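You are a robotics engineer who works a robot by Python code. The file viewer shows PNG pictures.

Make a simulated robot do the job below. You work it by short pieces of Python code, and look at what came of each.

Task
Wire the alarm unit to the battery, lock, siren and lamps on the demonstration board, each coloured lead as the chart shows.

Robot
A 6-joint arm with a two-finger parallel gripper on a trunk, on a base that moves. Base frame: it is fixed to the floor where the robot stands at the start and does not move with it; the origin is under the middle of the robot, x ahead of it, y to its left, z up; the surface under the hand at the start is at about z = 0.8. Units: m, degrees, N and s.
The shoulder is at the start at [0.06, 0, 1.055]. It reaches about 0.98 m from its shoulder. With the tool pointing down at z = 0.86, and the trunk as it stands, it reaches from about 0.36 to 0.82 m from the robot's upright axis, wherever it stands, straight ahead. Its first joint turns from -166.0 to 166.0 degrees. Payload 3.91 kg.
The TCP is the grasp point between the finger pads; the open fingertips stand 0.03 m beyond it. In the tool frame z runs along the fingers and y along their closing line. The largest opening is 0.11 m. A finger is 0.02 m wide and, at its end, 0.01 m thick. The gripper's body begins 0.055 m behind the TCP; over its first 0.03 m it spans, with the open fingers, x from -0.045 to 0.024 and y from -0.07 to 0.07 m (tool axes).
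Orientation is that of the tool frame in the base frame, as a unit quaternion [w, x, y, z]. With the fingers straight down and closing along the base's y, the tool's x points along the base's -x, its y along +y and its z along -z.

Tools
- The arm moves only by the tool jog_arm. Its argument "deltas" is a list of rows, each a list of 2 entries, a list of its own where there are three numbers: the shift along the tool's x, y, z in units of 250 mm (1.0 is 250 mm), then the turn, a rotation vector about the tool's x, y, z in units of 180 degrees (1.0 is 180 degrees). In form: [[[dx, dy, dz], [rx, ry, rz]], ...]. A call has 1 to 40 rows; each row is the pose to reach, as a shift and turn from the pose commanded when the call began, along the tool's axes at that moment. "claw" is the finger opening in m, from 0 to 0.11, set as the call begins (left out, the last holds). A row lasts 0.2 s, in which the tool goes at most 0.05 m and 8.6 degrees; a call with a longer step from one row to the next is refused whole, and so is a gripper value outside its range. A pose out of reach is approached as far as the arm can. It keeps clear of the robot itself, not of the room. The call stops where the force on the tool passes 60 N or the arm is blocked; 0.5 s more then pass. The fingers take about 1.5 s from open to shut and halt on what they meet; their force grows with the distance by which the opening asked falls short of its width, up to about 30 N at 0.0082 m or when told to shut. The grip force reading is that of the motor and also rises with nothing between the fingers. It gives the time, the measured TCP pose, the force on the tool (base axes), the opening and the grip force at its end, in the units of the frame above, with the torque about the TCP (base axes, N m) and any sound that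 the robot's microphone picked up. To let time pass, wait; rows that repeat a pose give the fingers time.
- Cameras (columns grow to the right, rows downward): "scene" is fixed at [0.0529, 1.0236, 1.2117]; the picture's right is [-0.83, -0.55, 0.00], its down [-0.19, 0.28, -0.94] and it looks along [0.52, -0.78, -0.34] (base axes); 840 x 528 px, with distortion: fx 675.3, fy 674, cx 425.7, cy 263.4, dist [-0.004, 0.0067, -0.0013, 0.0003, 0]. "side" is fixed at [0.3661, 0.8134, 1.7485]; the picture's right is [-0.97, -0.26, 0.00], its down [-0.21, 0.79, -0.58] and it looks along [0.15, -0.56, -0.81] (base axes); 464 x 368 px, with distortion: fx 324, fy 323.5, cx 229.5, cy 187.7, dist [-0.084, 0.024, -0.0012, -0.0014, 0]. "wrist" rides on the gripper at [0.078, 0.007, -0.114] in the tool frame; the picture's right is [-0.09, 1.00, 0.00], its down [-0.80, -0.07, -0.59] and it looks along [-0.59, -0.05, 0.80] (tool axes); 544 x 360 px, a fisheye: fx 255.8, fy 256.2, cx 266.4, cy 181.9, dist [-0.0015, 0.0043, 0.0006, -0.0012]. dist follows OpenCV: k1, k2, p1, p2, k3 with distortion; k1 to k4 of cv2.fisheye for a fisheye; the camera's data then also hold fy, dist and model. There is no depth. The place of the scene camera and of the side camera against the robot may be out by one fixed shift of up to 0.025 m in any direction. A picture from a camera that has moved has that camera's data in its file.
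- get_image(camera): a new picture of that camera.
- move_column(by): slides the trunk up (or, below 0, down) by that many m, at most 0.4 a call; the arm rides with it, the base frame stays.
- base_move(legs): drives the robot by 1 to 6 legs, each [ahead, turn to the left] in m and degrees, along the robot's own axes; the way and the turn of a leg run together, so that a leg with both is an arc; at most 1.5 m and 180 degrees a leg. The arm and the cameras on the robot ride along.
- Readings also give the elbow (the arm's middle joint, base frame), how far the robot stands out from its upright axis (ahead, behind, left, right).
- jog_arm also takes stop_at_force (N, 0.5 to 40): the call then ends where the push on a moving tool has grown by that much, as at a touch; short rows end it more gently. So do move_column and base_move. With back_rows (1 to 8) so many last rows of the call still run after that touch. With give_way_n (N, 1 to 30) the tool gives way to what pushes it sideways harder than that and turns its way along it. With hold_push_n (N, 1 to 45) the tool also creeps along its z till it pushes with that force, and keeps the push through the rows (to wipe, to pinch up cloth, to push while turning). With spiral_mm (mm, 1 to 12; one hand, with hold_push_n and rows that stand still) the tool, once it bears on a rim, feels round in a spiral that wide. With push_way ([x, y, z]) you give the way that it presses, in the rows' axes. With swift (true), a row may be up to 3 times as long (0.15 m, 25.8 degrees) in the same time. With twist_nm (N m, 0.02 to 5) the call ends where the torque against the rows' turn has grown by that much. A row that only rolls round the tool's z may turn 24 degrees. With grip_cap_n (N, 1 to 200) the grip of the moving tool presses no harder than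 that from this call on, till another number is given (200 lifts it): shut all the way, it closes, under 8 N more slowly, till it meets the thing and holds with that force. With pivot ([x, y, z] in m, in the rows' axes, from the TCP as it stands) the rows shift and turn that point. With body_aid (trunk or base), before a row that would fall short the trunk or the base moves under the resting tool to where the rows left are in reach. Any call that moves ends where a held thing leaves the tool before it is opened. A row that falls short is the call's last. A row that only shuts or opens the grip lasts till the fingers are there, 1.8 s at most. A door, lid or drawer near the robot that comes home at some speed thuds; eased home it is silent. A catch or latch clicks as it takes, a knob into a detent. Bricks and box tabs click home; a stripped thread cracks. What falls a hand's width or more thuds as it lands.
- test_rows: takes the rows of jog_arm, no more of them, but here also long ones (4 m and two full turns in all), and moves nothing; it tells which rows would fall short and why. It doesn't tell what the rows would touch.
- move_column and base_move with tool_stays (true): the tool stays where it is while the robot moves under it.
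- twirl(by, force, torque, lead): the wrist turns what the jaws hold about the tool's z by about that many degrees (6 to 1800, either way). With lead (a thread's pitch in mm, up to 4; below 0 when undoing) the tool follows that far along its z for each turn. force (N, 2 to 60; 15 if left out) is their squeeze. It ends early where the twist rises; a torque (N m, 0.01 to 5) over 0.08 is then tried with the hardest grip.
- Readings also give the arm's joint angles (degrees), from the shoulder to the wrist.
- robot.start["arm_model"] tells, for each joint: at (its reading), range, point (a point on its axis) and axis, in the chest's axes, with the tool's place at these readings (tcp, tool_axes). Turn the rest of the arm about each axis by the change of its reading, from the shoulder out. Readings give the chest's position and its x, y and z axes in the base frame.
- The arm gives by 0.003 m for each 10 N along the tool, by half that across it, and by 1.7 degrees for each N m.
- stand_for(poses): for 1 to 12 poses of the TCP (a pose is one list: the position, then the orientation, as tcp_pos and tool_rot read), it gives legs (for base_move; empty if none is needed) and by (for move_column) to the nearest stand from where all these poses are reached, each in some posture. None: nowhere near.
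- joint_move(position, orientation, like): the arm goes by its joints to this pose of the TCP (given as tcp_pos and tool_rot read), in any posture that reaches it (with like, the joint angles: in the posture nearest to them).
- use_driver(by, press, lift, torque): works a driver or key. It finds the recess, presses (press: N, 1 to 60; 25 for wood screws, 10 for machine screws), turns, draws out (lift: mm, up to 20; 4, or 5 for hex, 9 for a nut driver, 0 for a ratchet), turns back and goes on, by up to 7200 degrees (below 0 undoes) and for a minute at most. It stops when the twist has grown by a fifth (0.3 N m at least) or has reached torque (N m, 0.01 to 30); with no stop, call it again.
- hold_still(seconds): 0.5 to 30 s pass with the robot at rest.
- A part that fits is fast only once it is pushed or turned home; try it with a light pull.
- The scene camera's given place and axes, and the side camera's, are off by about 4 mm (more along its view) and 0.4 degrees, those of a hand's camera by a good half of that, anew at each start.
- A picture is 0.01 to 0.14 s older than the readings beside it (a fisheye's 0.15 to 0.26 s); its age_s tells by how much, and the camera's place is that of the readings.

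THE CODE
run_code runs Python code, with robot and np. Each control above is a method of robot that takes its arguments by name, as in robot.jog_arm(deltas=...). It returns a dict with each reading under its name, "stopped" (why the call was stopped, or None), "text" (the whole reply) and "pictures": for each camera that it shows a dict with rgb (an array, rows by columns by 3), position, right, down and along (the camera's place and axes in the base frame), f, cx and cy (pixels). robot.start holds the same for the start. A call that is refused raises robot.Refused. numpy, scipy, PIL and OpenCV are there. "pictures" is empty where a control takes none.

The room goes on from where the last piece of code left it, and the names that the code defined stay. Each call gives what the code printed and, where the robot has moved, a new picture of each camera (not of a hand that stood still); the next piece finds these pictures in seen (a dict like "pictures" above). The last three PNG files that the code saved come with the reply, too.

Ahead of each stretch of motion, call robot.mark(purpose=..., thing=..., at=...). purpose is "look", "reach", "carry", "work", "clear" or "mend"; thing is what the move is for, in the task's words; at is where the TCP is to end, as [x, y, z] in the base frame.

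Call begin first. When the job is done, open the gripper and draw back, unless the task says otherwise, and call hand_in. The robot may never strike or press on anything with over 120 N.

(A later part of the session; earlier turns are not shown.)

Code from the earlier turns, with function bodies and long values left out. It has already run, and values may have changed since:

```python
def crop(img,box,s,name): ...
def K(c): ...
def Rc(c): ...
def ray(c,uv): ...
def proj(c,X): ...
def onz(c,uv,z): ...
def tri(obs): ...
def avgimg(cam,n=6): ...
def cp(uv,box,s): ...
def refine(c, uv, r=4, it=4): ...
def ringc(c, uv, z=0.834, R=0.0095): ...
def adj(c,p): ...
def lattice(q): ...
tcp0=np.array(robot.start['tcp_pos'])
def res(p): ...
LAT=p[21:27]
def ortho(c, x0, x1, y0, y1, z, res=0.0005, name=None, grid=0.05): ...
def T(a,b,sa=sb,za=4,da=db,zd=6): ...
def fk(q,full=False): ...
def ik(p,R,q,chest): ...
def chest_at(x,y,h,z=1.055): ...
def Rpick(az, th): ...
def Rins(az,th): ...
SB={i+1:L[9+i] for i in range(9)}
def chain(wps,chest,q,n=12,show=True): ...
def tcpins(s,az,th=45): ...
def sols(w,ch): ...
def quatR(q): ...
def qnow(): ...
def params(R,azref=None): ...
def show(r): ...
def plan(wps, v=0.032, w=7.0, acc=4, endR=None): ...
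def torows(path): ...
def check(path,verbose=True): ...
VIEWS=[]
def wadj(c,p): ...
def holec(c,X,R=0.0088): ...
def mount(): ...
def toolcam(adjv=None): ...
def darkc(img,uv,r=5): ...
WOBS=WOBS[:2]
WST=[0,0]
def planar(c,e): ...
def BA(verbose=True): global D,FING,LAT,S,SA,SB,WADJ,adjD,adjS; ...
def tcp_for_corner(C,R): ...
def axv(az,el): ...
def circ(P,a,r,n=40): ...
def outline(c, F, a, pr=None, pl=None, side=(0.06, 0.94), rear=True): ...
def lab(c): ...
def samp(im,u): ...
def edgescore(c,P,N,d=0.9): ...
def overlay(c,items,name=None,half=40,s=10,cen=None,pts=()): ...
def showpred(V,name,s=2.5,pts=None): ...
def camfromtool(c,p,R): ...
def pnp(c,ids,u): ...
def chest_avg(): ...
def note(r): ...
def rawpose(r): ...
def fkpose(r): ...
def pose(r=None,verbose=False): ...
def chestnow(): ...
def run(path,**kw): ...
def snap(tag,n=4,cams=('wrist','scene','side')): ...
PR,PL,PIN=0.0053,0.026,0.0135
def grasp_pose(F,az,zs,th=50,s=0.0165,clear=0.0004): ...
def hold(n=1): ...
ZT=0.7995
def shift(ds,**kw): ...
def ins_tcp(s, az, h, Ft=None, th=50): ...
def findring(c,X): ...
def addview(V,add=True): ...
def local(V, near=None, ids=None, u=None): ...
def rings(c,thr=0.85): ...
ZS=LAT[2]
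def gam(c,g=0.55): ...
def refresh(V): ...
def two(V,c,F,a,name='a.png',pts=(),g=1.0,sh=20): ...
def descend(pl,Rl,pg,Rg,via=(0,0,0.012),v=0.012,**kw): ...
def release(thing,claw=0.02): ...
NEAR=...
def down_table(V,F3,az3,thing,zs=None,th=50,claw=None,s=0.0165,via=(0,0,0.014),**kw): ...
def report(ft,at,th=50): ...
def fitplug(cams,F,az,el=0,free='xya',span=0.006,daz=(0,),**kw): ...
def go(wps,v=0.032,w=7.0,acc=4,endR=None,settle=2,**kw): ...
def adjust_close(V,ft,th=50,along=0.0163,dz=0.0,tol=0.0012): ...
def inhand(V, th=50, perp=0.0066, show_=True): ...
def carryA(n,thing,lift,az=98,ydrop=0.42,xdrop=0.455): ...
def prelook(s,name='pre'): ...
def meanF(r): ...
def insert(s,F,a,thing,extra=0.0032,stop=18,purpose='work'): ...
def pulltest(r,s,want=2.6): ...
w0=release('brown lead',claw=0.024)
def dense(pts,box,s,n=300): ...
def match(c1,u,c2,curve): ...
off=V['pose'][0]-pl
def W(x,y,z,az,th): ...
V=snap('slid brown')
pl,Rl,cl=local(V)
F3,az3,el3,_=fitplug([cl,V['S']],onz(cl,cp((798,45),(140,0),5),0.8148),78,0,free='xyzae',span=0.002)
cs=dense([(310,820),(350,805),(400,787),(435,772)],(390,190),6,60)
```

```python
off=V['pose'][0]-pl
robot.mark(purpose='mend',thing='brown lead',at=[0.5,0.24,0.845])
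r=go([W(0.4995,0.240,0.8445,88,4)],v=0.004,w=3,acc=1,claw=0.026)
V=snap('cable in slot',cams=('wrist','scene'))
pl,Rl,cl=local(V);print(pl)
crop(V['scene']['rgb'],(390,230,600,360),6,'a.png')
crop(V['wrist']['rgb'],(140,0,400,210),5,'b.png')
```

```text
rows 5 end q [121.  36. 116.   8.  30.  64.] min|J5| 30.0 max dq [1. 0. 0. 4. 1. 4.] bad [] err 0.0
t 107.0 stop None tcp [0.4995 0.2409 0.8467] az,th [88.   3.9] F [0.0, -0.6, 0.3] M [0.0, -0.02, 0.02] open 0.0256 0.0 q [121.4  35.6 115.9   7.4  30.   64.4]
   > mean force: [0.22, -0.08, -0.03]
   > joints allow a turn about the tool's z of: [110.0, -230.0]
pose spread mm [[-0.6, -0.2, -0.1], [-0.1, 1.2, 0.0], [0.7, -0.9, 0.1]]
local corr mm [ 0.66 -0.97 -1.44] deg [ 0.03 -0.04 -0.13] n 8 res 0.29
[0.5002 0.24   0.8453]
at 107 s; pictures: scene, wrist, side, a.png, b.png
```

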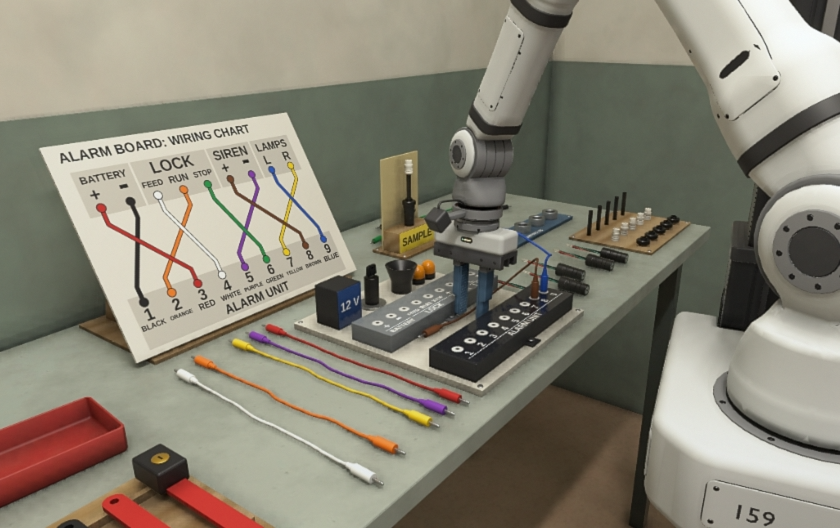

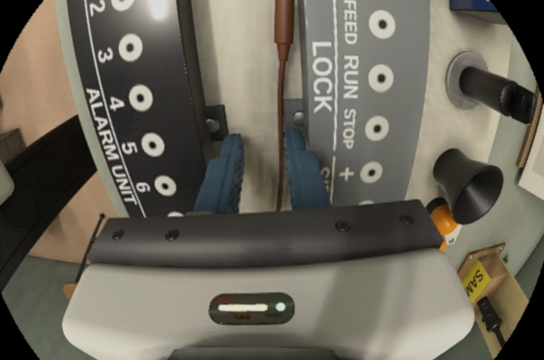

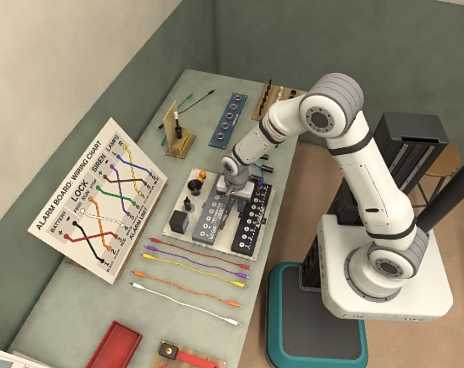

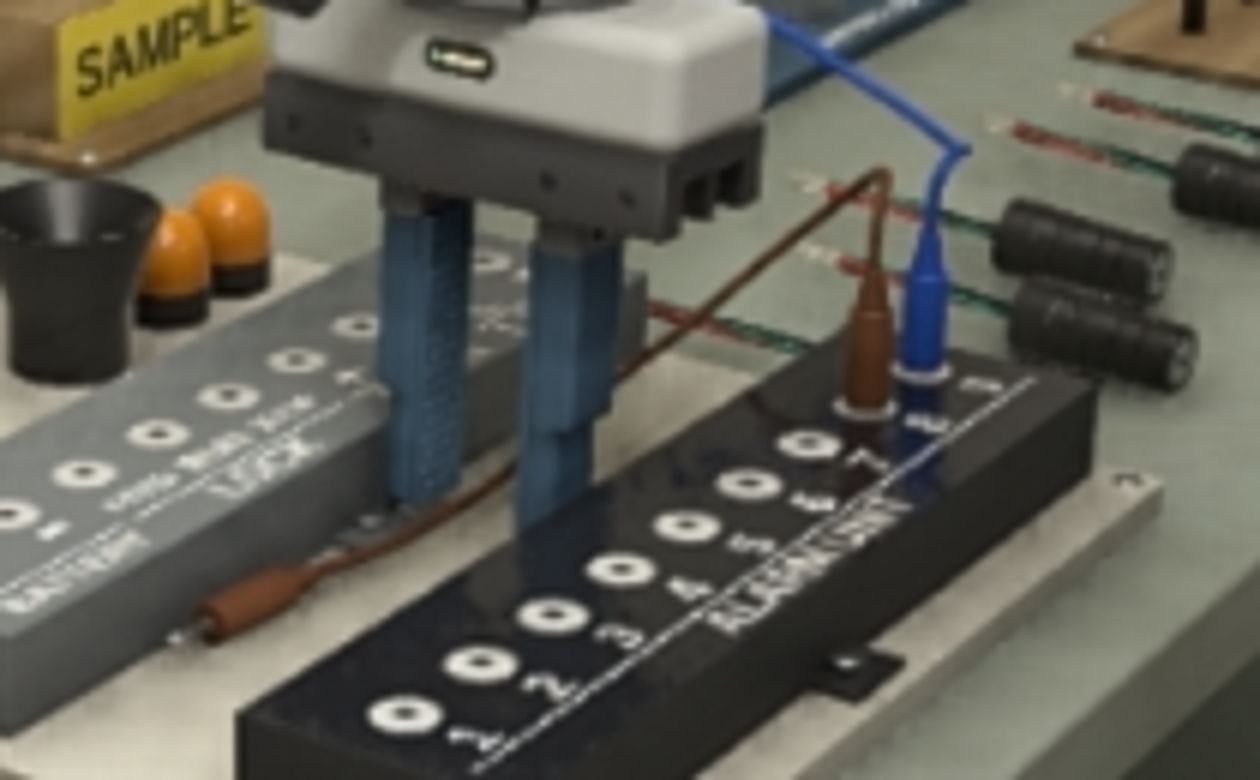

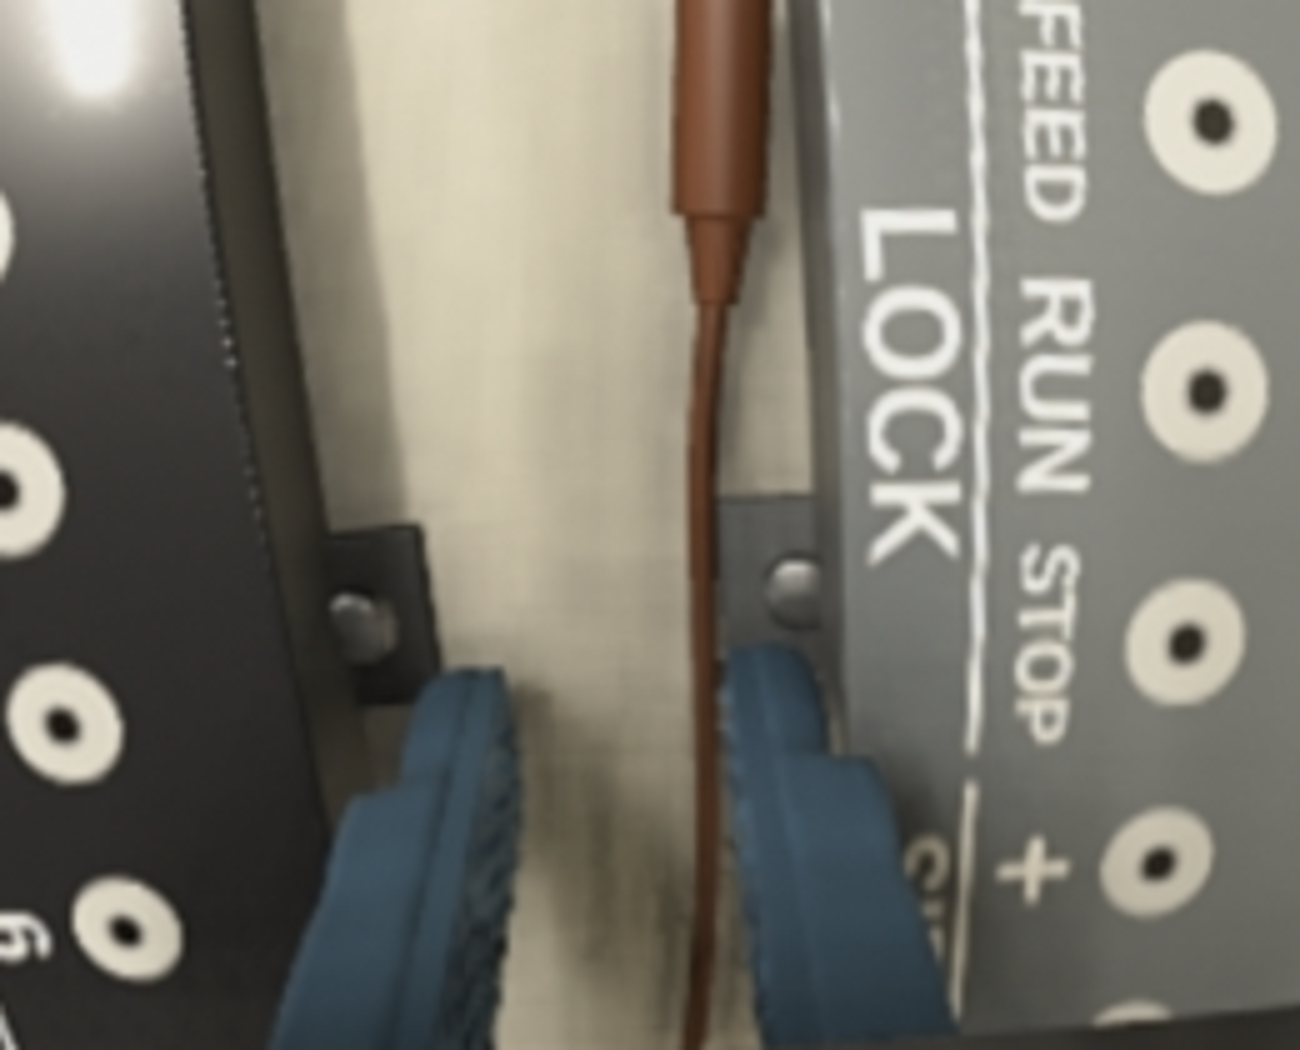

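```python
off=V['pose'][0]-pl
robot.mark(purpose='mend',thing='brown lead',at=[0.491,0.25,0.843])
r=go([W(0.500,0.2325,0.8445,88,2),W(0.500,0.232,0.8398,88,2)],v=0.004,w=3,acc=1,settle=1)
r=shift([[0,0,0]],claw=0.0,grip_cap_n=12)
assert r['opening']>0.0005 or r['finger_force']>3
r=go([W(0.496,0.236,0.865,90,8),W(0.490,0.250,0.872,94,10),W(0.490,0.246,0.855,93,6),W(0.490,0.243,0.843,92,2)],v=0.008,w=3,acc=2)
V=snap('laid brown',cams=('wrist','scene'))
pl,Rl,cl=local(V);print(pl)
crop(V['scene']['rgb'],(390,230,600,360),6,'a.png')
crop(V['wrist']['rgb'],(140,0,400,210),5,'b.png')
```

```text
rows 6 end q [122.  36. 116.   4.  29.  67.] min|J5| 29.0 max dq [0. 0. 0. 1. 0. 1.] bad [] err 0.0
t 108.3 stop None tcp [0.4992 0.2327 0.8406] az,th [87.9  2.2] F [-0.5, 0.3, -0.6] M [0.03, 0.02, 0.0] open 0.0256 0.0 q [121.7  36.3 115.9   4.3  28.5  66.9]
   > joints allow a turn about the tool's z of: [100.0, -240.0]
t 110.6 stop None tcp [0.4995 0.2324 0.8407] az,th [87.8  2.2] F [0.2, 0.0, 0.1] M [-0.02, 0.01, 0.01] open 0.0029 14.1 q [121.7  36.3 115.8   4.4  28.6  66.8]
   > mean force: [-0.02, 0.09, -0.01]
   > joints allow a turn about the tool's z of: [100.0, -240.0]
rows 14 end q [121.  35. 118.   4.  28.  64.] min|J5| 28.0 max dq [1. 1. 0. 3. 2. 4.] bad [] err 0.0
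t 113.5 stop None tcp [0.489  0.2443 0.8451] az,th [92.1  2. ] F [-0.3, -0.3, -0.2] M [-0.01, -0.03, 0.0] open 0.0029 14.5 q [120.8  34.8 118.2   3.9  27.9  63.9]
   > mean force: [-0.27, -0.82, -0.39]
   > joints allow a turn about the tool's z of: [110.0, -230.0]
pose spread mm [[-0.1, 1.6, 0.2], [-0.4, -0.0, -0.5], [0.5, -1.5, 0.3]]
local corr mm [ 0.   -1.17 -2.03] deg [ 0.04  0.   -0.13] n 8 res 0.3
[0.489  0.2432 0.8431]
at 114 s; pictures: scene, wrist, side, a.png, b.png
```

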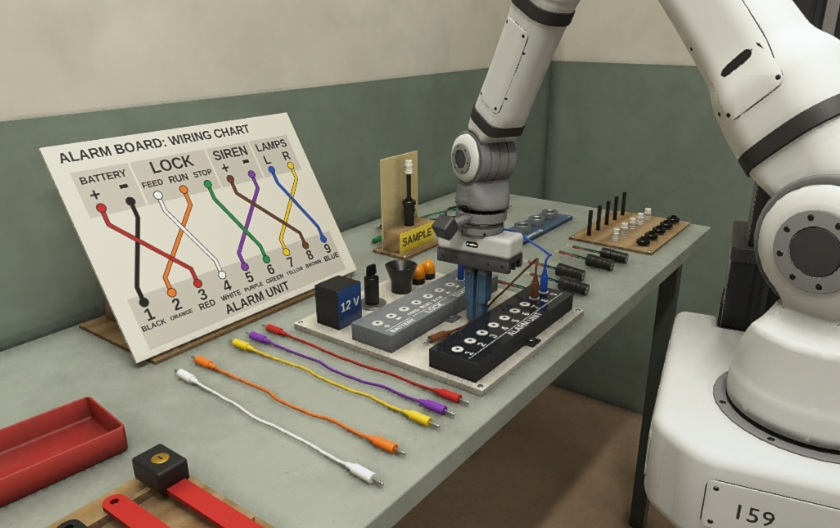

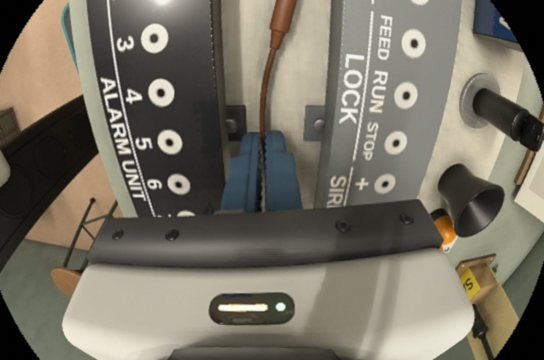

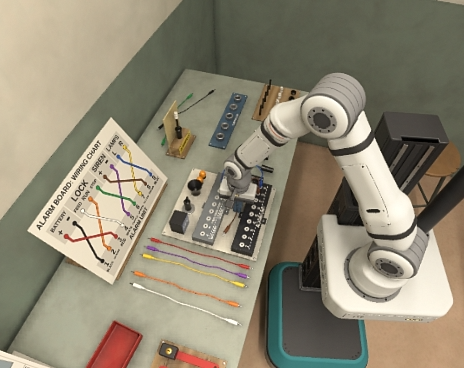

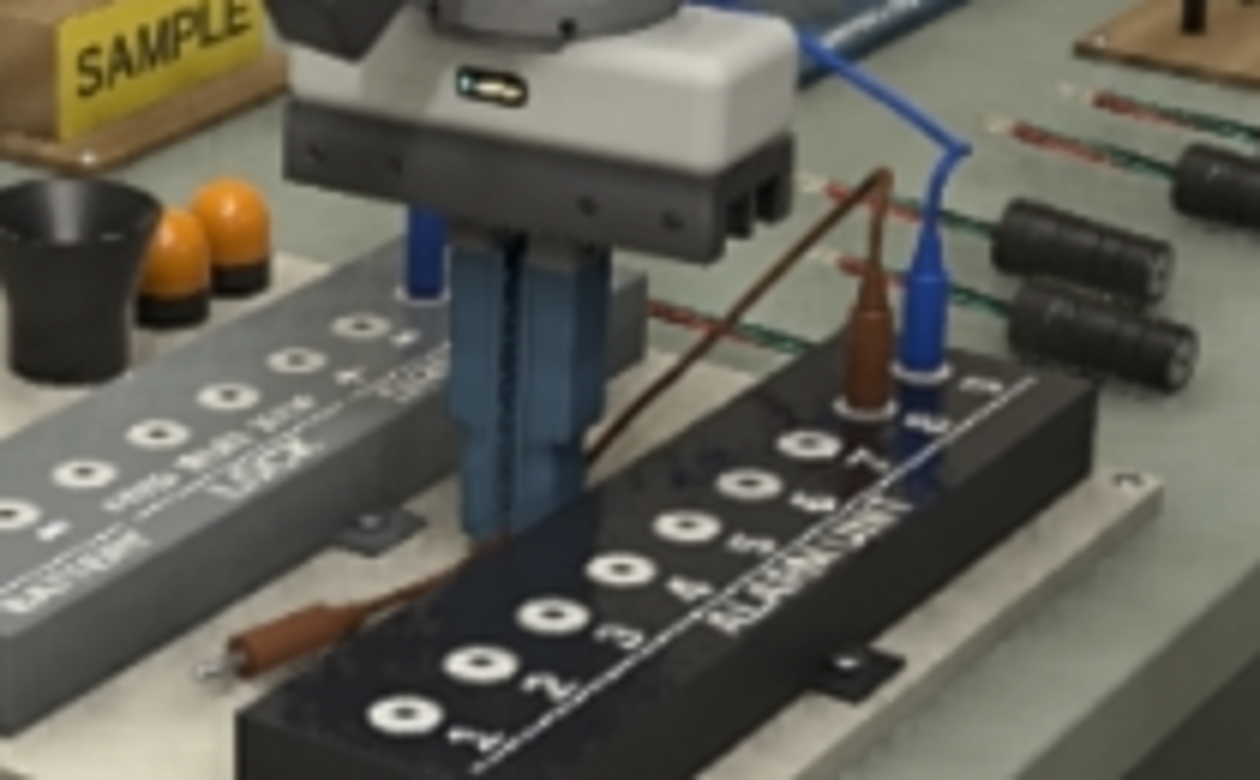

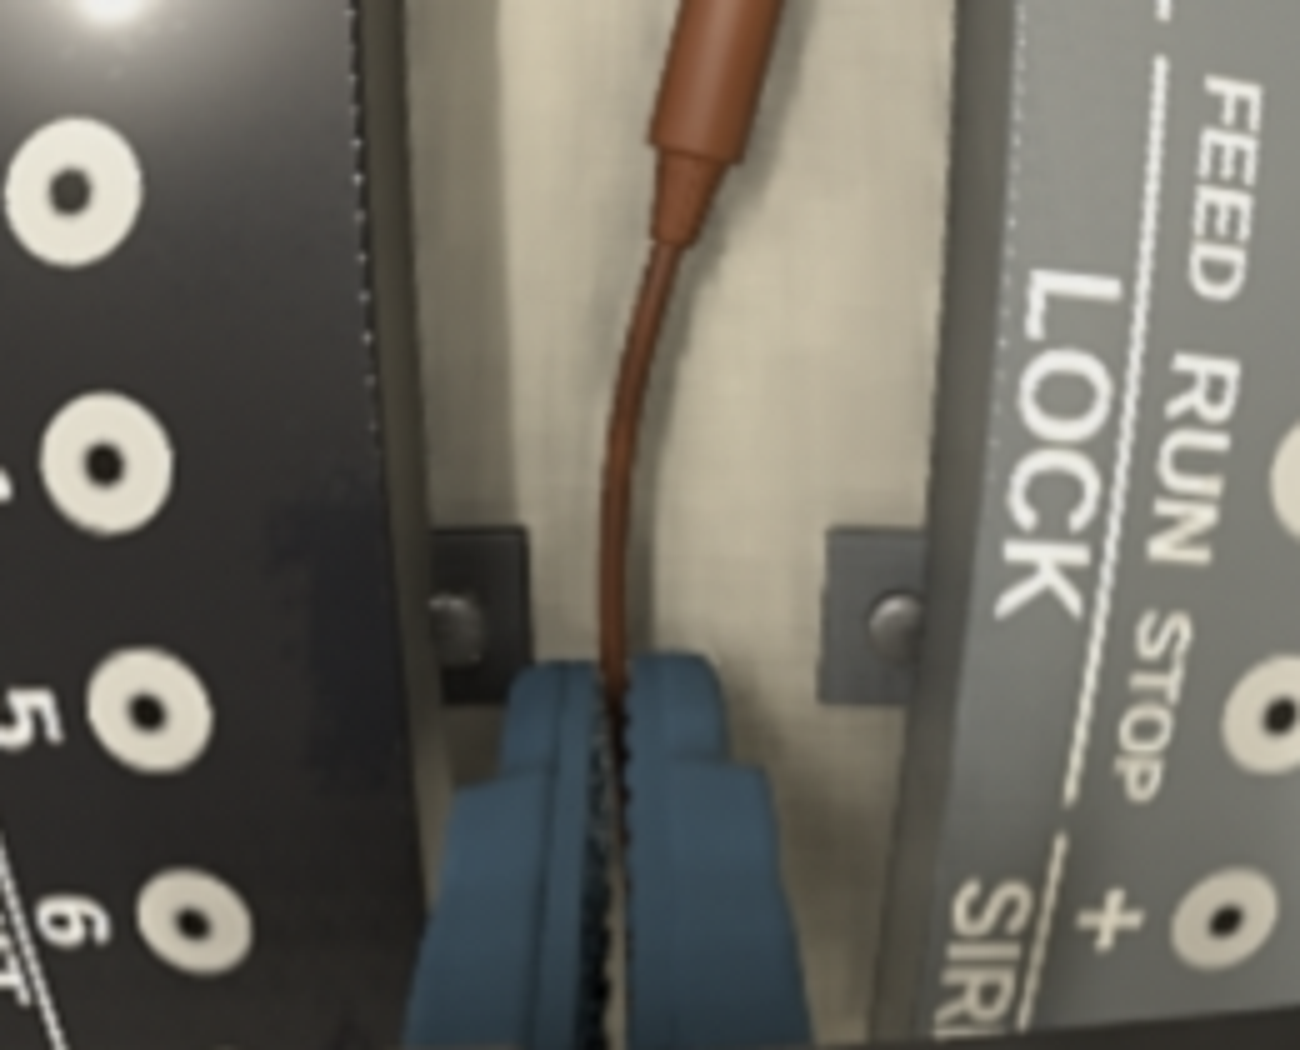

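```python
F3,az3,el3,_=fitplug([V['S']],onz(V['S'],cp((238,660),(390,230),6),0.8148),75,0,span=0.003);print(F3,az3)
pg,Rg=grasp_pose(F3,az3,0.8095)
robot.mark(purpose='reach',thing='brown lead',at=pg.tolist())
p,R=pose()
r=shift([[0.002,0,0.0]],claw=0.017,grip_cap_n=200)
r=go([np.r_[p+[0.003,0.012,0.02],88,8],np.r_[pg+[0,-0.015,0.035],az3+3,35],np.r_[pg+[-0.002,-0.008,0.032],az3,50]],v=0.02)
V=snap('pre brown2')
pl,Rl,cl=local(V)
F3,az3,el3,_=fitplug([cl,V['S']],F3,az3,free='xyzae',daz=(-6,0,6));print(F3,az3,el3)
two(V,cl,F3,axv(az3,el3))
def wallx(y): return 0.4683+0.0423*(y-0.31),0.5283+0.0423*(y-0.31)
def chan_clear(pg,Rg,op):
    # least distance of the fingers' low parts from the channel walls
    out=[]
    for P in ([0.01,op/2+.01,.03],[-0.01,op/2+.01,.03],[-0.01,op/2+.015,0.0],[-0.01,op/2+.015,-0.012],[0.01,op/2+.01,0.012]):
        for s in(1,-1):
            X=pg+Rg@(np.array(P)*[1,s,1]);a_,b_=wallx(X[1])
            if X[2]<ZS+0.001 and X[1]<0.402: out.append(min(X[0]-a_,b_-X[0]))
    return np.round(np.array(out)*1000,1)
pg,Rg=grasp_pose(F3,az3,F3[2]-PR);print(chan_clear(pg,Rg,0.017))
```

```text
[0.5071 0.3394 0.8148] 73.98728944832092
t 114.3 stop None tcp [0.4916 0.2453 0.8444] az,th [92.2  1.9] F [-0.5, 0.3, -0.4] M [0.0, -0.01, 0.0] open 0.0169 0.0 q [120.4  34.9 118.    3.6  27.7  64.4]
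   > joints allow a turn about the tool's z of: [100.0, -230.0]
rows 14 end q [133.  42. 116.  59.  59.  25.] min|J5| 28.0 max dq [2. 2. 0. 8. 4. 5.] bad [] err 0.0
t 117.3 stop None tcp [0.4953 0.2994 0.8692] az,th [73.8 50. ] F [-0.1, 0.2, -0.9] M [0.0, 0.0, 0.01] open 0.0169 0.0 q [132.6  41.4 116.7  59.2  58.8  24.8]
   > mean force: [0.09, -0.11, 0.25]
   > joints allow a turn about the tool's z of: [140.0, -190.0]
pose spread mm [[-0.8, 0.5, 0.3], [-0.5, 0.9, -0.3], [1.3, -1.4, -0.1]]
local corr mm [-0.38 -0.36 -1.45] deg [ 0.01  0.03 -0.08] n 4 res 0.15
[0.5048 0.34   0.815 ] 83.58988081085204 -0.3627444429438268
[ 6.5 16.5  7.4 15.6  4.   9.   7.5 15.6]
at 117 s; pictures: scene, wrist, side, a.png
```

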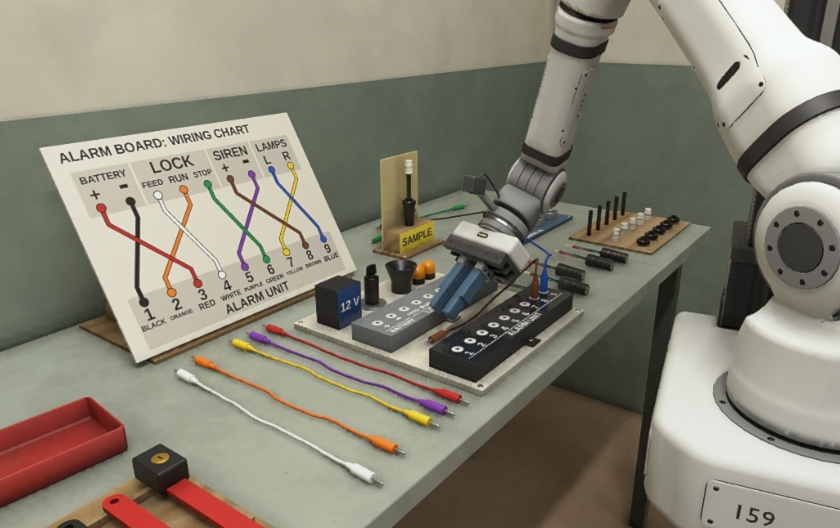

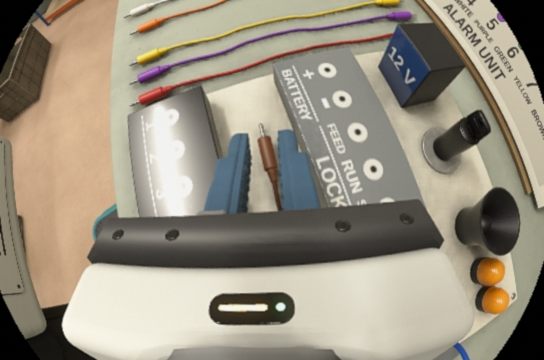

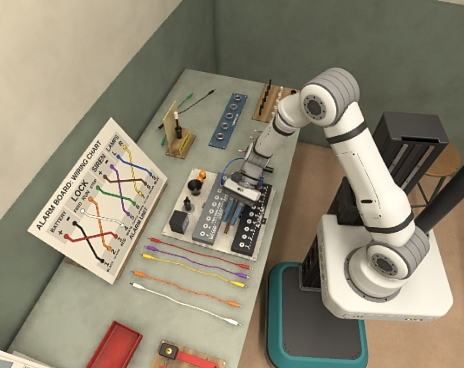

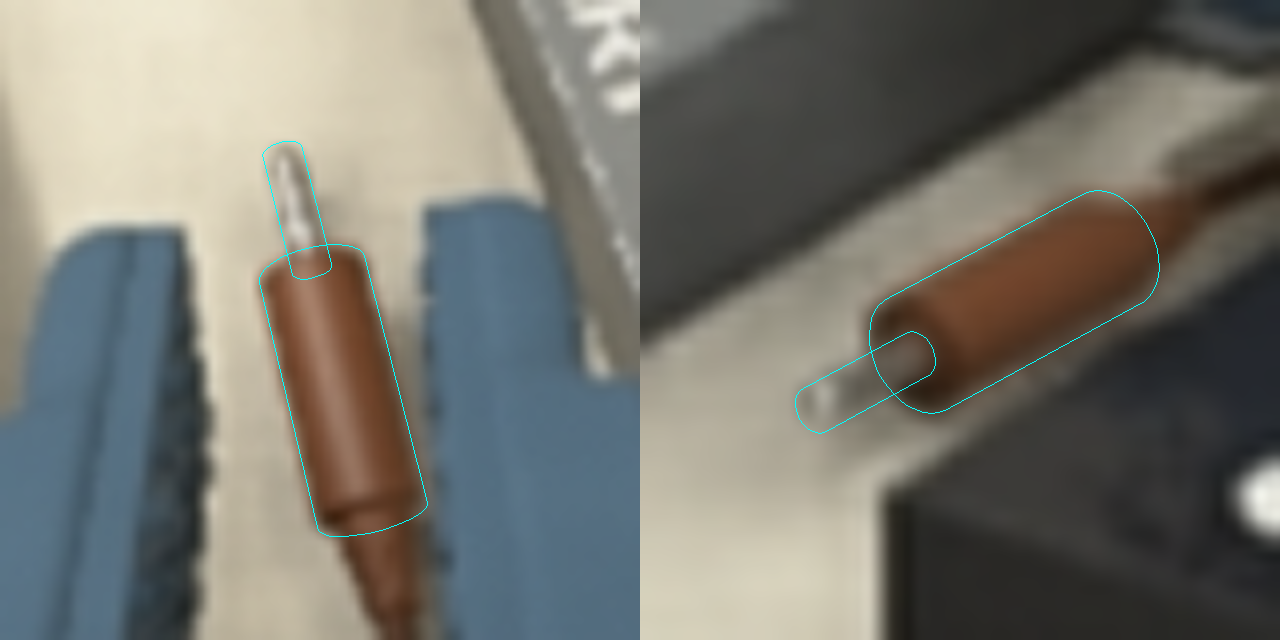

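```python
def down_board(V,pl,Rl,F3,az3,thing,th=50,claw=None,via=(0,-0.002,0.016),perp=0.0064,dxy=(0,0,0)):
    pg,Rg=grasp_pose(F3+dxy,az3,F3[2]-perp,th=th,clear=0.0,s=0.0163)
    robot.mark(purpose='reach',thing=thing,at=pg.tolist())
    p,R=pose();off=p-pl;Rt=R@Rl.T@Rg;az,th_=params(Rt,params(R)[0])
    path=plan([np.r_[pg+off+via,az,th_],np.r_[pg+off,az,th_]],v=0.012,acc=2,endR=Rt);path+=[path[-1]]*2
    assert check(path,False);r=run(path,**({} if claw is None else {'claw':claw}))
    V=snap('at plug',cams=('wrist','scene'));pl,Rl,cl=local(V)
    F4,az4,_,_=fitplug([cl],F3,az3,span=0.004);ft=Rl.T@(F4-pl);at=Rl.T@axv(az4,0);report(ft,at,th)
    two(V,cl,F4,axv(az4,0),name='c.png');return V,ft,at,r
def perp_of(ft,th=50):
    t=np.radians(th);d=ft-[-0.01,0,0.03];return d[0]*np.sin(t)-d[2]*np.cos(t)
V,ft,at,r=down_board(V,pl,Rl,F3,az3,'brown lead')
assert abs(meanF(r)[2])<3 and abs(ft[1])<0.003
Vg=adjust_close(V,ft,tol=0.0018)
Ft,At,tc=inhand(Vg,perp=perp_of(ft))
pre=ins_tcp(SB[6],80,0.009);robot.mark(purpose='carry',thing='brown lead',at=pre[:3].tolist())
p,R=pose()
r=go([np.r_[p+[0,-0.004,0.04],params(R)[0],48],[0.53,0.28,0.945,82,5],np.r_[pre[:3]+[-0.003,0.008,0.025],80,-34],pre],v=0.025)
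V,F,a=prelook(SB[6],'pre B6')
```

```text
t 119.0 stop None tcp [0.5027 0.3073 0.8372] az,th [83.6 50. ] F [0.5, -0.6, -0.6] M [-0.01, -0.04, 0.01] open 0.0169 0.1 q [130.2  47.4 110.6  53.2  61.3  23.1]
   > mean force: [-0.03, 0.13, 0.2]
   > joints allow a turn about the tool's z of: [150.0, -190.0]
pose spread mm [[-0.4, 0.4, -0.3], [-0.3, 1.4, 0.3], [0.7, -1.8, -0.0]]
local corr mm [ 0.32  0.3  -0.88] deg [ 0.01  0.03 -0.11] n 4 res 0.06
in tool [ 0.0045 -0.0018  0.0385] [0.6424 0.0082 0.7663] along 15.9 perp 5.6
t 119.5 stop None tcp [0.5004 0.3076 0.8373] az,th [83.6 50.1] F [0.3, 1.7, -0.9] M [-0.04, 0.04, 0.02] open 0.0169 0.1 q [130.4  47.3 111.   53.1  61.2  22.9]
   > joints allow a turn about the tool's z of: [150.0, -190.0]
t 120.3 stop None tcp [0.5007 0.3074 0.8372] az,th [83.6 50.1] F [-0.3, 0.4, -0.2] M [-0.02, -0.02, -0.01] open 0.0096 30.3 q [130.4  47.3 110.9  53.1  61.2  22.9]
   > mean force: [0.37, 0.12, 0.26]
   > joints allow a turn about the tool's z of: [150.0, -190.0]
pose spread mm [[0.3, 0.9, 0.1], [-0.5, 0.6, 0.1], [0.2, -1.5, -0.1]]
in tool [ 0.0051 -0.0004  0.0393] [0.6428 0.     0.766 ] along 16.8 perp 5.6
rows 21 end q [103.  41. 104. -51.  55. 136.] min|J5| 43.0 max dq [ 2.  4.  1.  9.  4. 10.] bad [] err 0.0
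t 124.6 stop None tcp [0.5689 0.247  0.8901] az,th [ 80.3 -40.3] F [0.1, 0.8, 0.5] M [0.01, 0.0, -0.03] open 0.0096 30.4 q [102.4  41.4 104.2 -52.2  54.4 136.7]
   > mean force: [0.29, -0.15, -0.16]
   > joints allow a turn about the tool's z of: [30.0, -300.0]
pose spread mm [[0.3, 0.4, -0.3], [-0.6, 1.0, -0.2], [0.3, -1.4, 0.5]]
local corr mm [ 0.48 -0.35  0.22] deg [ 0.33 -0.21  0.08] n 8 res 0.24
socket-tip mm [-0.5  0.7 -8.2] [ 0.0051 -0.0006 -1.    ]
at 125 s; pictures: scene, wrist, side, c.png, a.png, b.png
```

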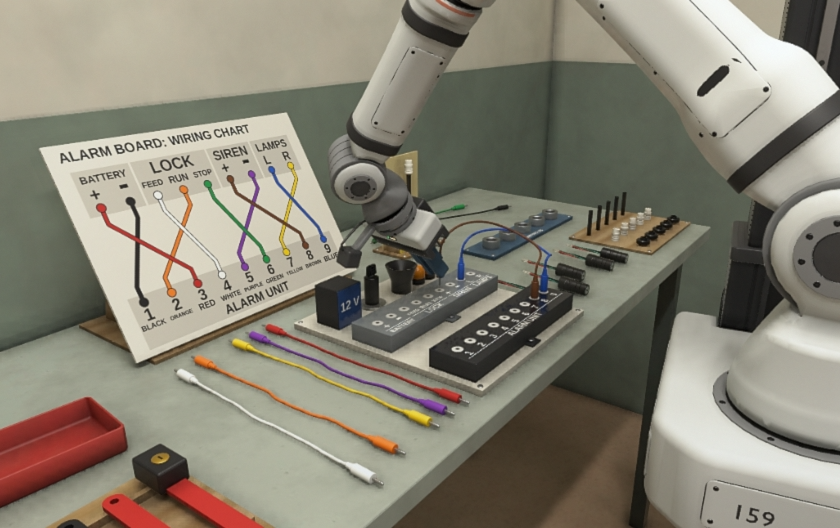

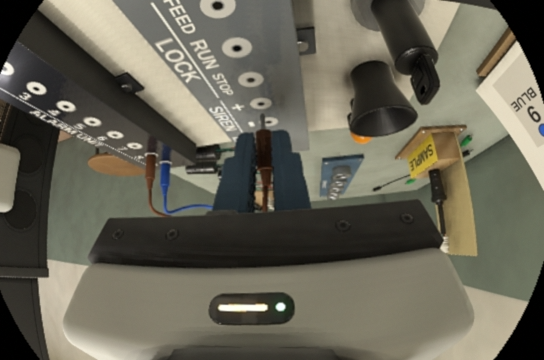

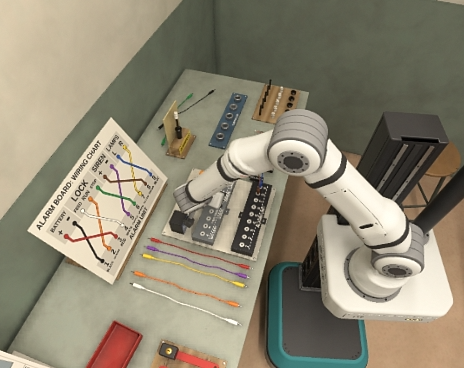

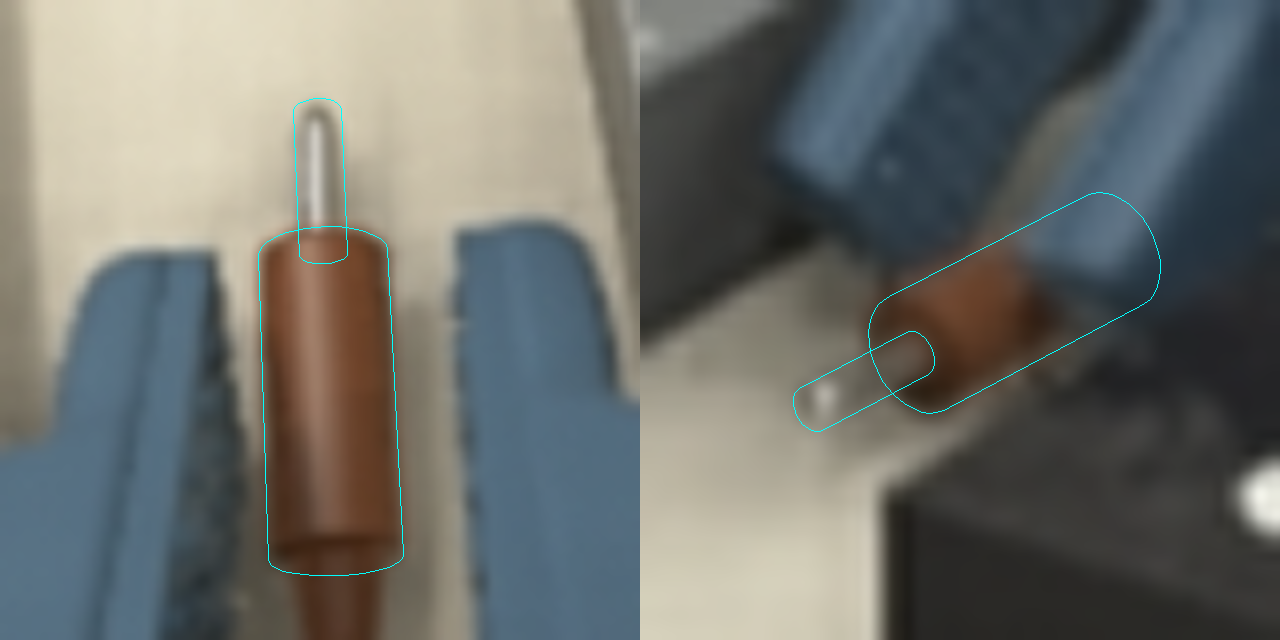

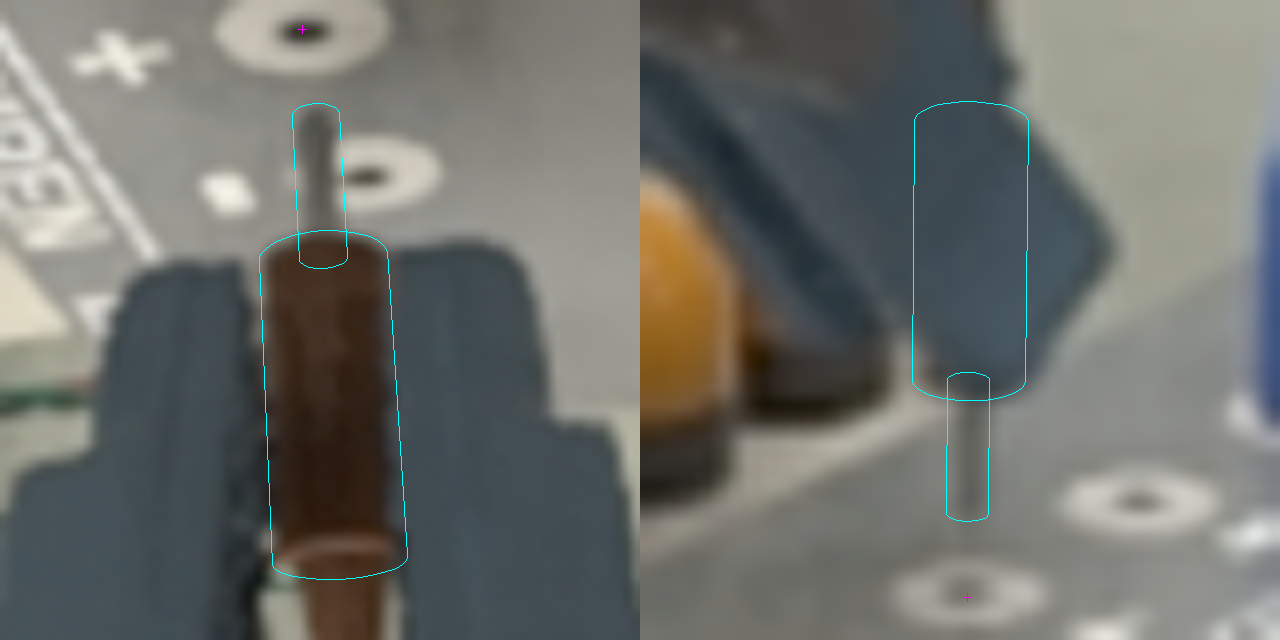

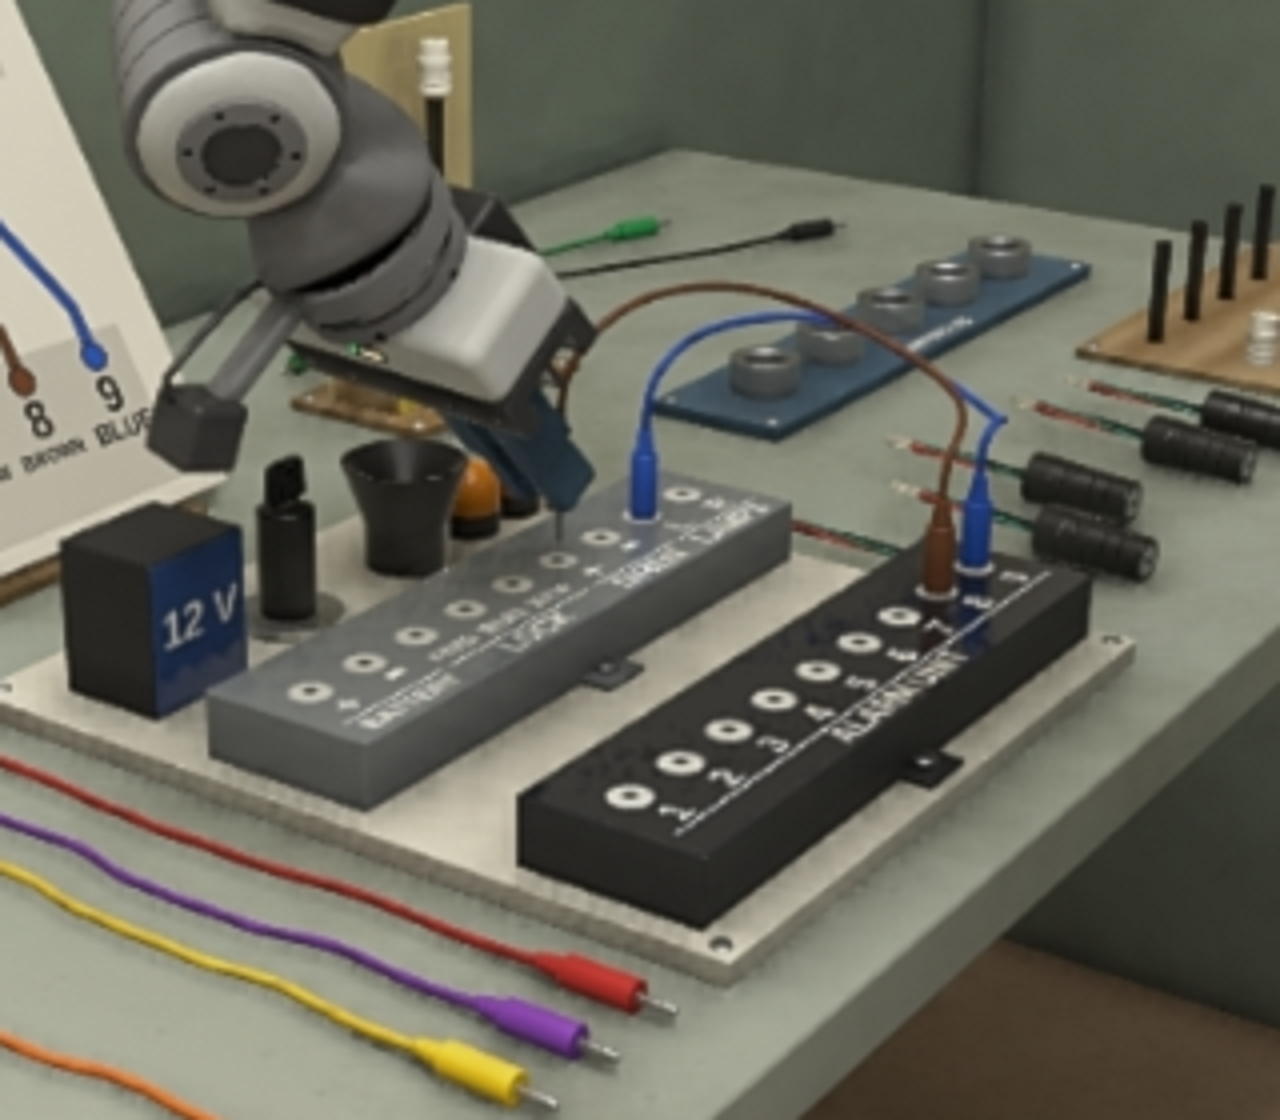

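```python
r,V=insert(SB[6],F,a,'brown lead')
assert 'snap' in r['text']
r=pulltest(r,SB[6])
```

```text
t 127.0 stop None tcp [0.5686 0.2483 0.8695] az,th [ 80.4 -40.9] F [1.0, -3.7, 8.7] M [-0.27, 0.01, 0.0] open 0.0096 30.1 q [102.1  43.8 104.1 -54.   53.4 139.5]
   > mean force: [0.88, -2.59, 7.76]
   > joints allow a turn about the tool's z of: [30.0, -310.0]
   > heard: snap
pose spread mm [[0.0, -0.5, 0.4], [-0.1, 0.9, -0.3], [0.0, -0.3, -0.1]]
local corr mm [ 0.09 -0.59 -0.63] deg [-0.03 -0.15 -0.01] n 7 res 0.21
face-socket mm [-0.2 -0.1  0.6]
t 128.1 stop None tcp [0.5683 0.2475 0.8698] az,th [ 80.4 -40.4] F [1.8, -1.6, -2.3] M [-0.06, -0.12, 0.06] open 0.0096 30.3 q [102.3  43.6 104.2 -53.6  53.1 139.1]
   > mean force: [1.44, -2.47, -1.8]
   > joints allow a turn about the tool's z of: [30.0, -310.0]
pose spread mm [[0.3, -0.0, 0.3], [-0.4, 1.1, -0.1], [0.1, -1.1, -0.2]]
local corr mm [ 0.41 -0.11 -0.79] deg [ 0.01 -0.14  0.05] n 6 res 0.17
face-socket mm [-0.2 -0.2  0.6]
at 128 s; pictures: scene, wrist, side, a.png
```

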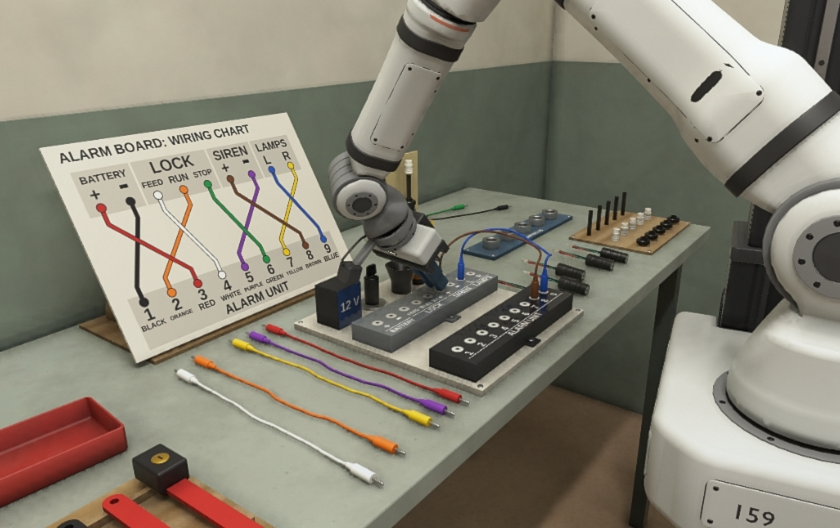

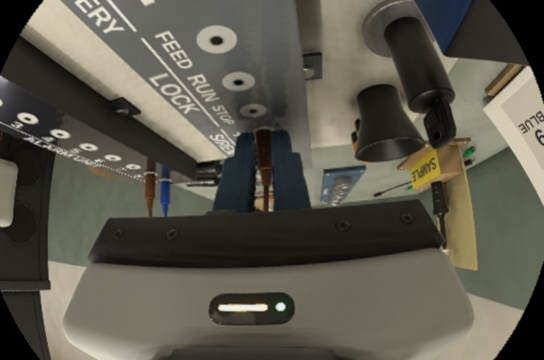

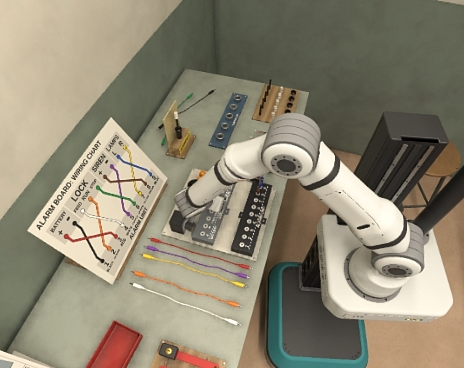

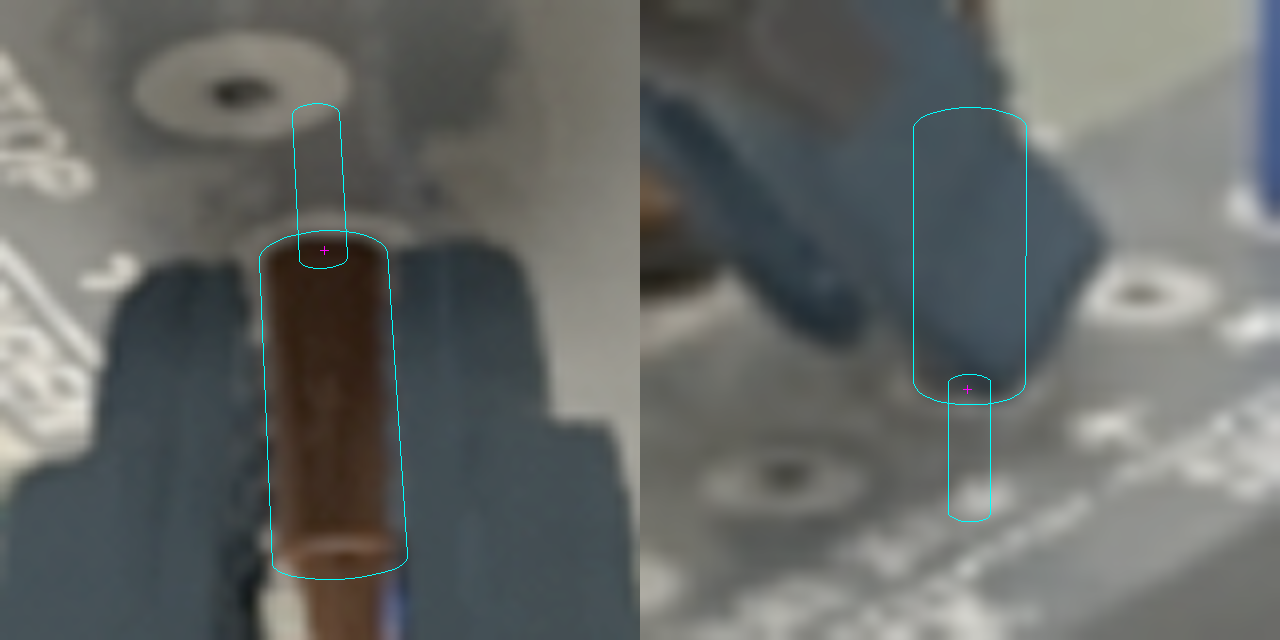

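```python
# drop the views taken before the arm had settled, add settled ones
stale=[v['wrist'] for v in VIEWS if v['tag'] in('over board','after base','pre blue1','pre A9','pre blue2','pre B8')]
keep=[i for i,w in enumerate(WOBS) if not any(w[0] is s_ for s_ in stale)]
WOBS=[WOBS[i] for i in keep];WST=[WST[i] for i in keep]
for v in VIEWS:
    if v['tag'] in('pull A9','pull','grip blue2','laid brown','pre brown2','cable in slot','grip'): addview(v)
BA()
def to_near(name,w0,via):
    global V,F3,az3
    Fn,azn=NEAR[name];pg,Rg=grasp_pose(Fn,azn,ZT)
    robot.mark(purpose='reach',thing=name+' lead',at=pg.tolist())
    r=go([w0]+via+[np.r_[pg+[0.010,0,0.035],azn,50]])
    V=snap('pre '+name)
    F3,az3,_,_=fitplug([V['cw']],np.array(Fn),azn);print(F3,az3)
    two(V,V['cw'],F3,axv(az3,0))
    crop(V['scene']['rgb'],(300,150,620,430),4,'b.png')
w0=release('brown lead')
to_near('yellow',w0,[[0.54,0.39,0.955,120,0],[0.47,0.475,0.91,168,42]])
```

```text
rings [(5, 0.98), (6, 0.97), (7, 0.95), (14, 0.9), (15, 0.89), (16, 0.9), (17, 0.9)]
rings [(5, 0.97), (6, 0.97), (7, 0.94), (14, 0.91), (15, 0.9), (16, 0.9), (17, 0.9)]
rings [(0, 0.97), (1, 0.91), (2, 0.87), (3, 0.89), (9, 0.91), (10, 0.9), (11, 0.9), (12, 0.9)]
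rings [(4, 0.97), (5, 0.96), (6, 0.95), (7, 0.93), (13, 0.9), (14, 0.86), (15, 0.82)]
rings []
rings [(4, 0.98), (5, 0.97), (6, 0.97), (7, 0.75), (13, 0.89), (14, 0.88), (15, 0.89), (17, 0.87)]
rings [(4, 0.97), (5, 0.96), (6, 0.95), (13, 0.91), (14, 0.9), (15, 0.88), (17, 0.87)]
rings [(2, 0.97), (3, 0.99), (4, 0.99), (5, 0.99), (11, 0.89), (12, 0.89), (13, 0.9), (14, 0.92)]
rings [(2, 0.96), (3, 0.99), (4, 0.99), (5, 0.99), (11, 0.89), (12, 0.89), (13, 0.89), (14, 0.9)]
rings [(9, 0.91), (10, 0.91), (11, 0.91), (12, 0.91)]
rings [(0, 0.87), (1, 0.73), (2, 0.74), (9, 0.91), (10, 0.91), (11, 0.9), (12, 0.85)]
rings [(2, 0.97), (3, 0.96), (4, 0.95), (5, 0.92), (6, 0.89), (11, 0.89), (12, 0.85), (13, 0.85)]
Traceback (most recent call last):
  File "code58", line 8, in <module>
    BA()
    ~~^^
  File "code16", line 42, in BA
    o=least_squares(res,np.r_[np.zeros(21),LAT,0,.01,.03,.024,.05,-.065,.024,.03,-.065,np.zeros(4*ns+6*nv)],x_scale=.01);p=o.x
  File "code16", line 32, in res
    r+=[(proj(s,tr(X))-u)/1 for X,u in ft]+[(proj(d,tr(X))-u)/1 for X,u in fd]
                                ^^^
TypeError: cannot unpack non-iterable numpy.float64 object
at 128 s; pictures: none, as the robot has not moved
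```

```python
FTS=[(tcp0+[-.01,.065,-.03],cp((302,880),(570,0),7)),(tcp0+[.01,.065,-.03],cp((218,873),(570,0),7)),(tcp0+[-.01,-.055,-.03],cp((450,826),(570,0),7)),(tcp0+[.01,-.055,-.03],cp((378,818),(570,0),7))]
_BA=BA
def BA(verbose=True):
    global ft
    keepft=ft;ft=FTS
    try:_BA(verbose)
    finally: ft=keepft
BA();ZS=LAT[2]
def to_near(name,w0,via):
    global V,F3,az3
    Fn,azn=NEAR[name];pg,Rg=grasp_pose(Fn,azn,ZT)
    robot.mark(purpose='reach',thing=name+' lead',at=pg.tolist())
    r=go([w0]+via+[np.r_[pg+[0.010,0,0.035],azn,50]])
    V=snap('pre '+name)
    F3,az3,_,_=fitplug([V['cw']],np.array(Fn),azn);print(F3,az3)
    two(V,V['cw'],F3,axv(az3,0))
    crop(V['scene']['rgb'],(300,150,620,430),4,'b.png')
w0=release('brown lead')
to_near('yellow',w0,[[0.54,0.39,0.955,120,0],[0.47,0.475,0.91,168,42]])
```

```text
rms 0.40791890345357046
W [ 0.0013  0.0005  0.0008 -0.0018  0.0035 -0.0018] [0.0002 0.0002 0.0002 0.0008 0.0009 0.0008] 
LAT [0.43647, 0.26134, 0.83656, 0.0436, 0.02894, 0.12984] [0.0002 0.0002 0.0003 0.001  0.     0.0002] 
fing [ 0.0014  0.0097  0.0301  0.0238  0.0459 -0.0647  0.024   0.0251 -0.065 ] 
stand [-0.0006  0.0014  0.0007 -0.001 ]
[[-0.46  0.6   0.31  0.1   0.47 -0.94]
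 [ 0.05  0.15 -0.94  1.21  1.47  0.56]
 [-0.23  0.07 -0.04 -0.39  0.71  0.24]
 [ 0.55 -0.34  0.03  0.06 -0.89 -0.7 ]
 [ 0.01 -0.52 -0.54  0.17 -0.06 -0.69]
 [-0.06 -0.03 -0.17 -0.06  0.2  -0.32]
 [ 0.03 -0.15  0.25  0.17 -0.09 -0.77]
 [ 0.19  0.23  0.24 -0.03  0.35  0.08]]
t 129.1 stop None tcp [0.5676 0.2492 0.87  ] az,th [ 80.4 -40. ] F [0.4, -0.7, 0.3] M [-0.01, 0.0, 0.01] open 0.0196 0.0 q [102.3  43.5 104.2 -53.   53.  138.4]
   > joints allow a turn about the tool's z of: [30.0, -310.0]
rows 27 end q [91. 49. 99.  9. 81.  6.] min|J5| 40.0 max dq [ 2.  3.  2.  7.  4. 11.] bad [] err 0.0
t 134.7 stop None tcp [0.45   0.4907 0.8618] az,th [177.2  50. ] F [-0.6, -0.2, -0.4] M [0.01, -0.03, 0.0] open 0.0196 0.0 q [91.5 49.2 98.9  8.8 81.3  6.1]
   > mean force: [0.27, 0.19, 0.04]
   > joints allow a turn about the tool's z of: [160.0, -170.0]
pose spread mm [[-0.4, 0.6, -0.3], [-0.5, 0.1, -0.3], [0.9, -0.7, 0.7]]
[0.4056 0.4933 0.8053] 175.93274368174048
at 135 s; pictures: scene, wrist, side, a.png, b.png
```

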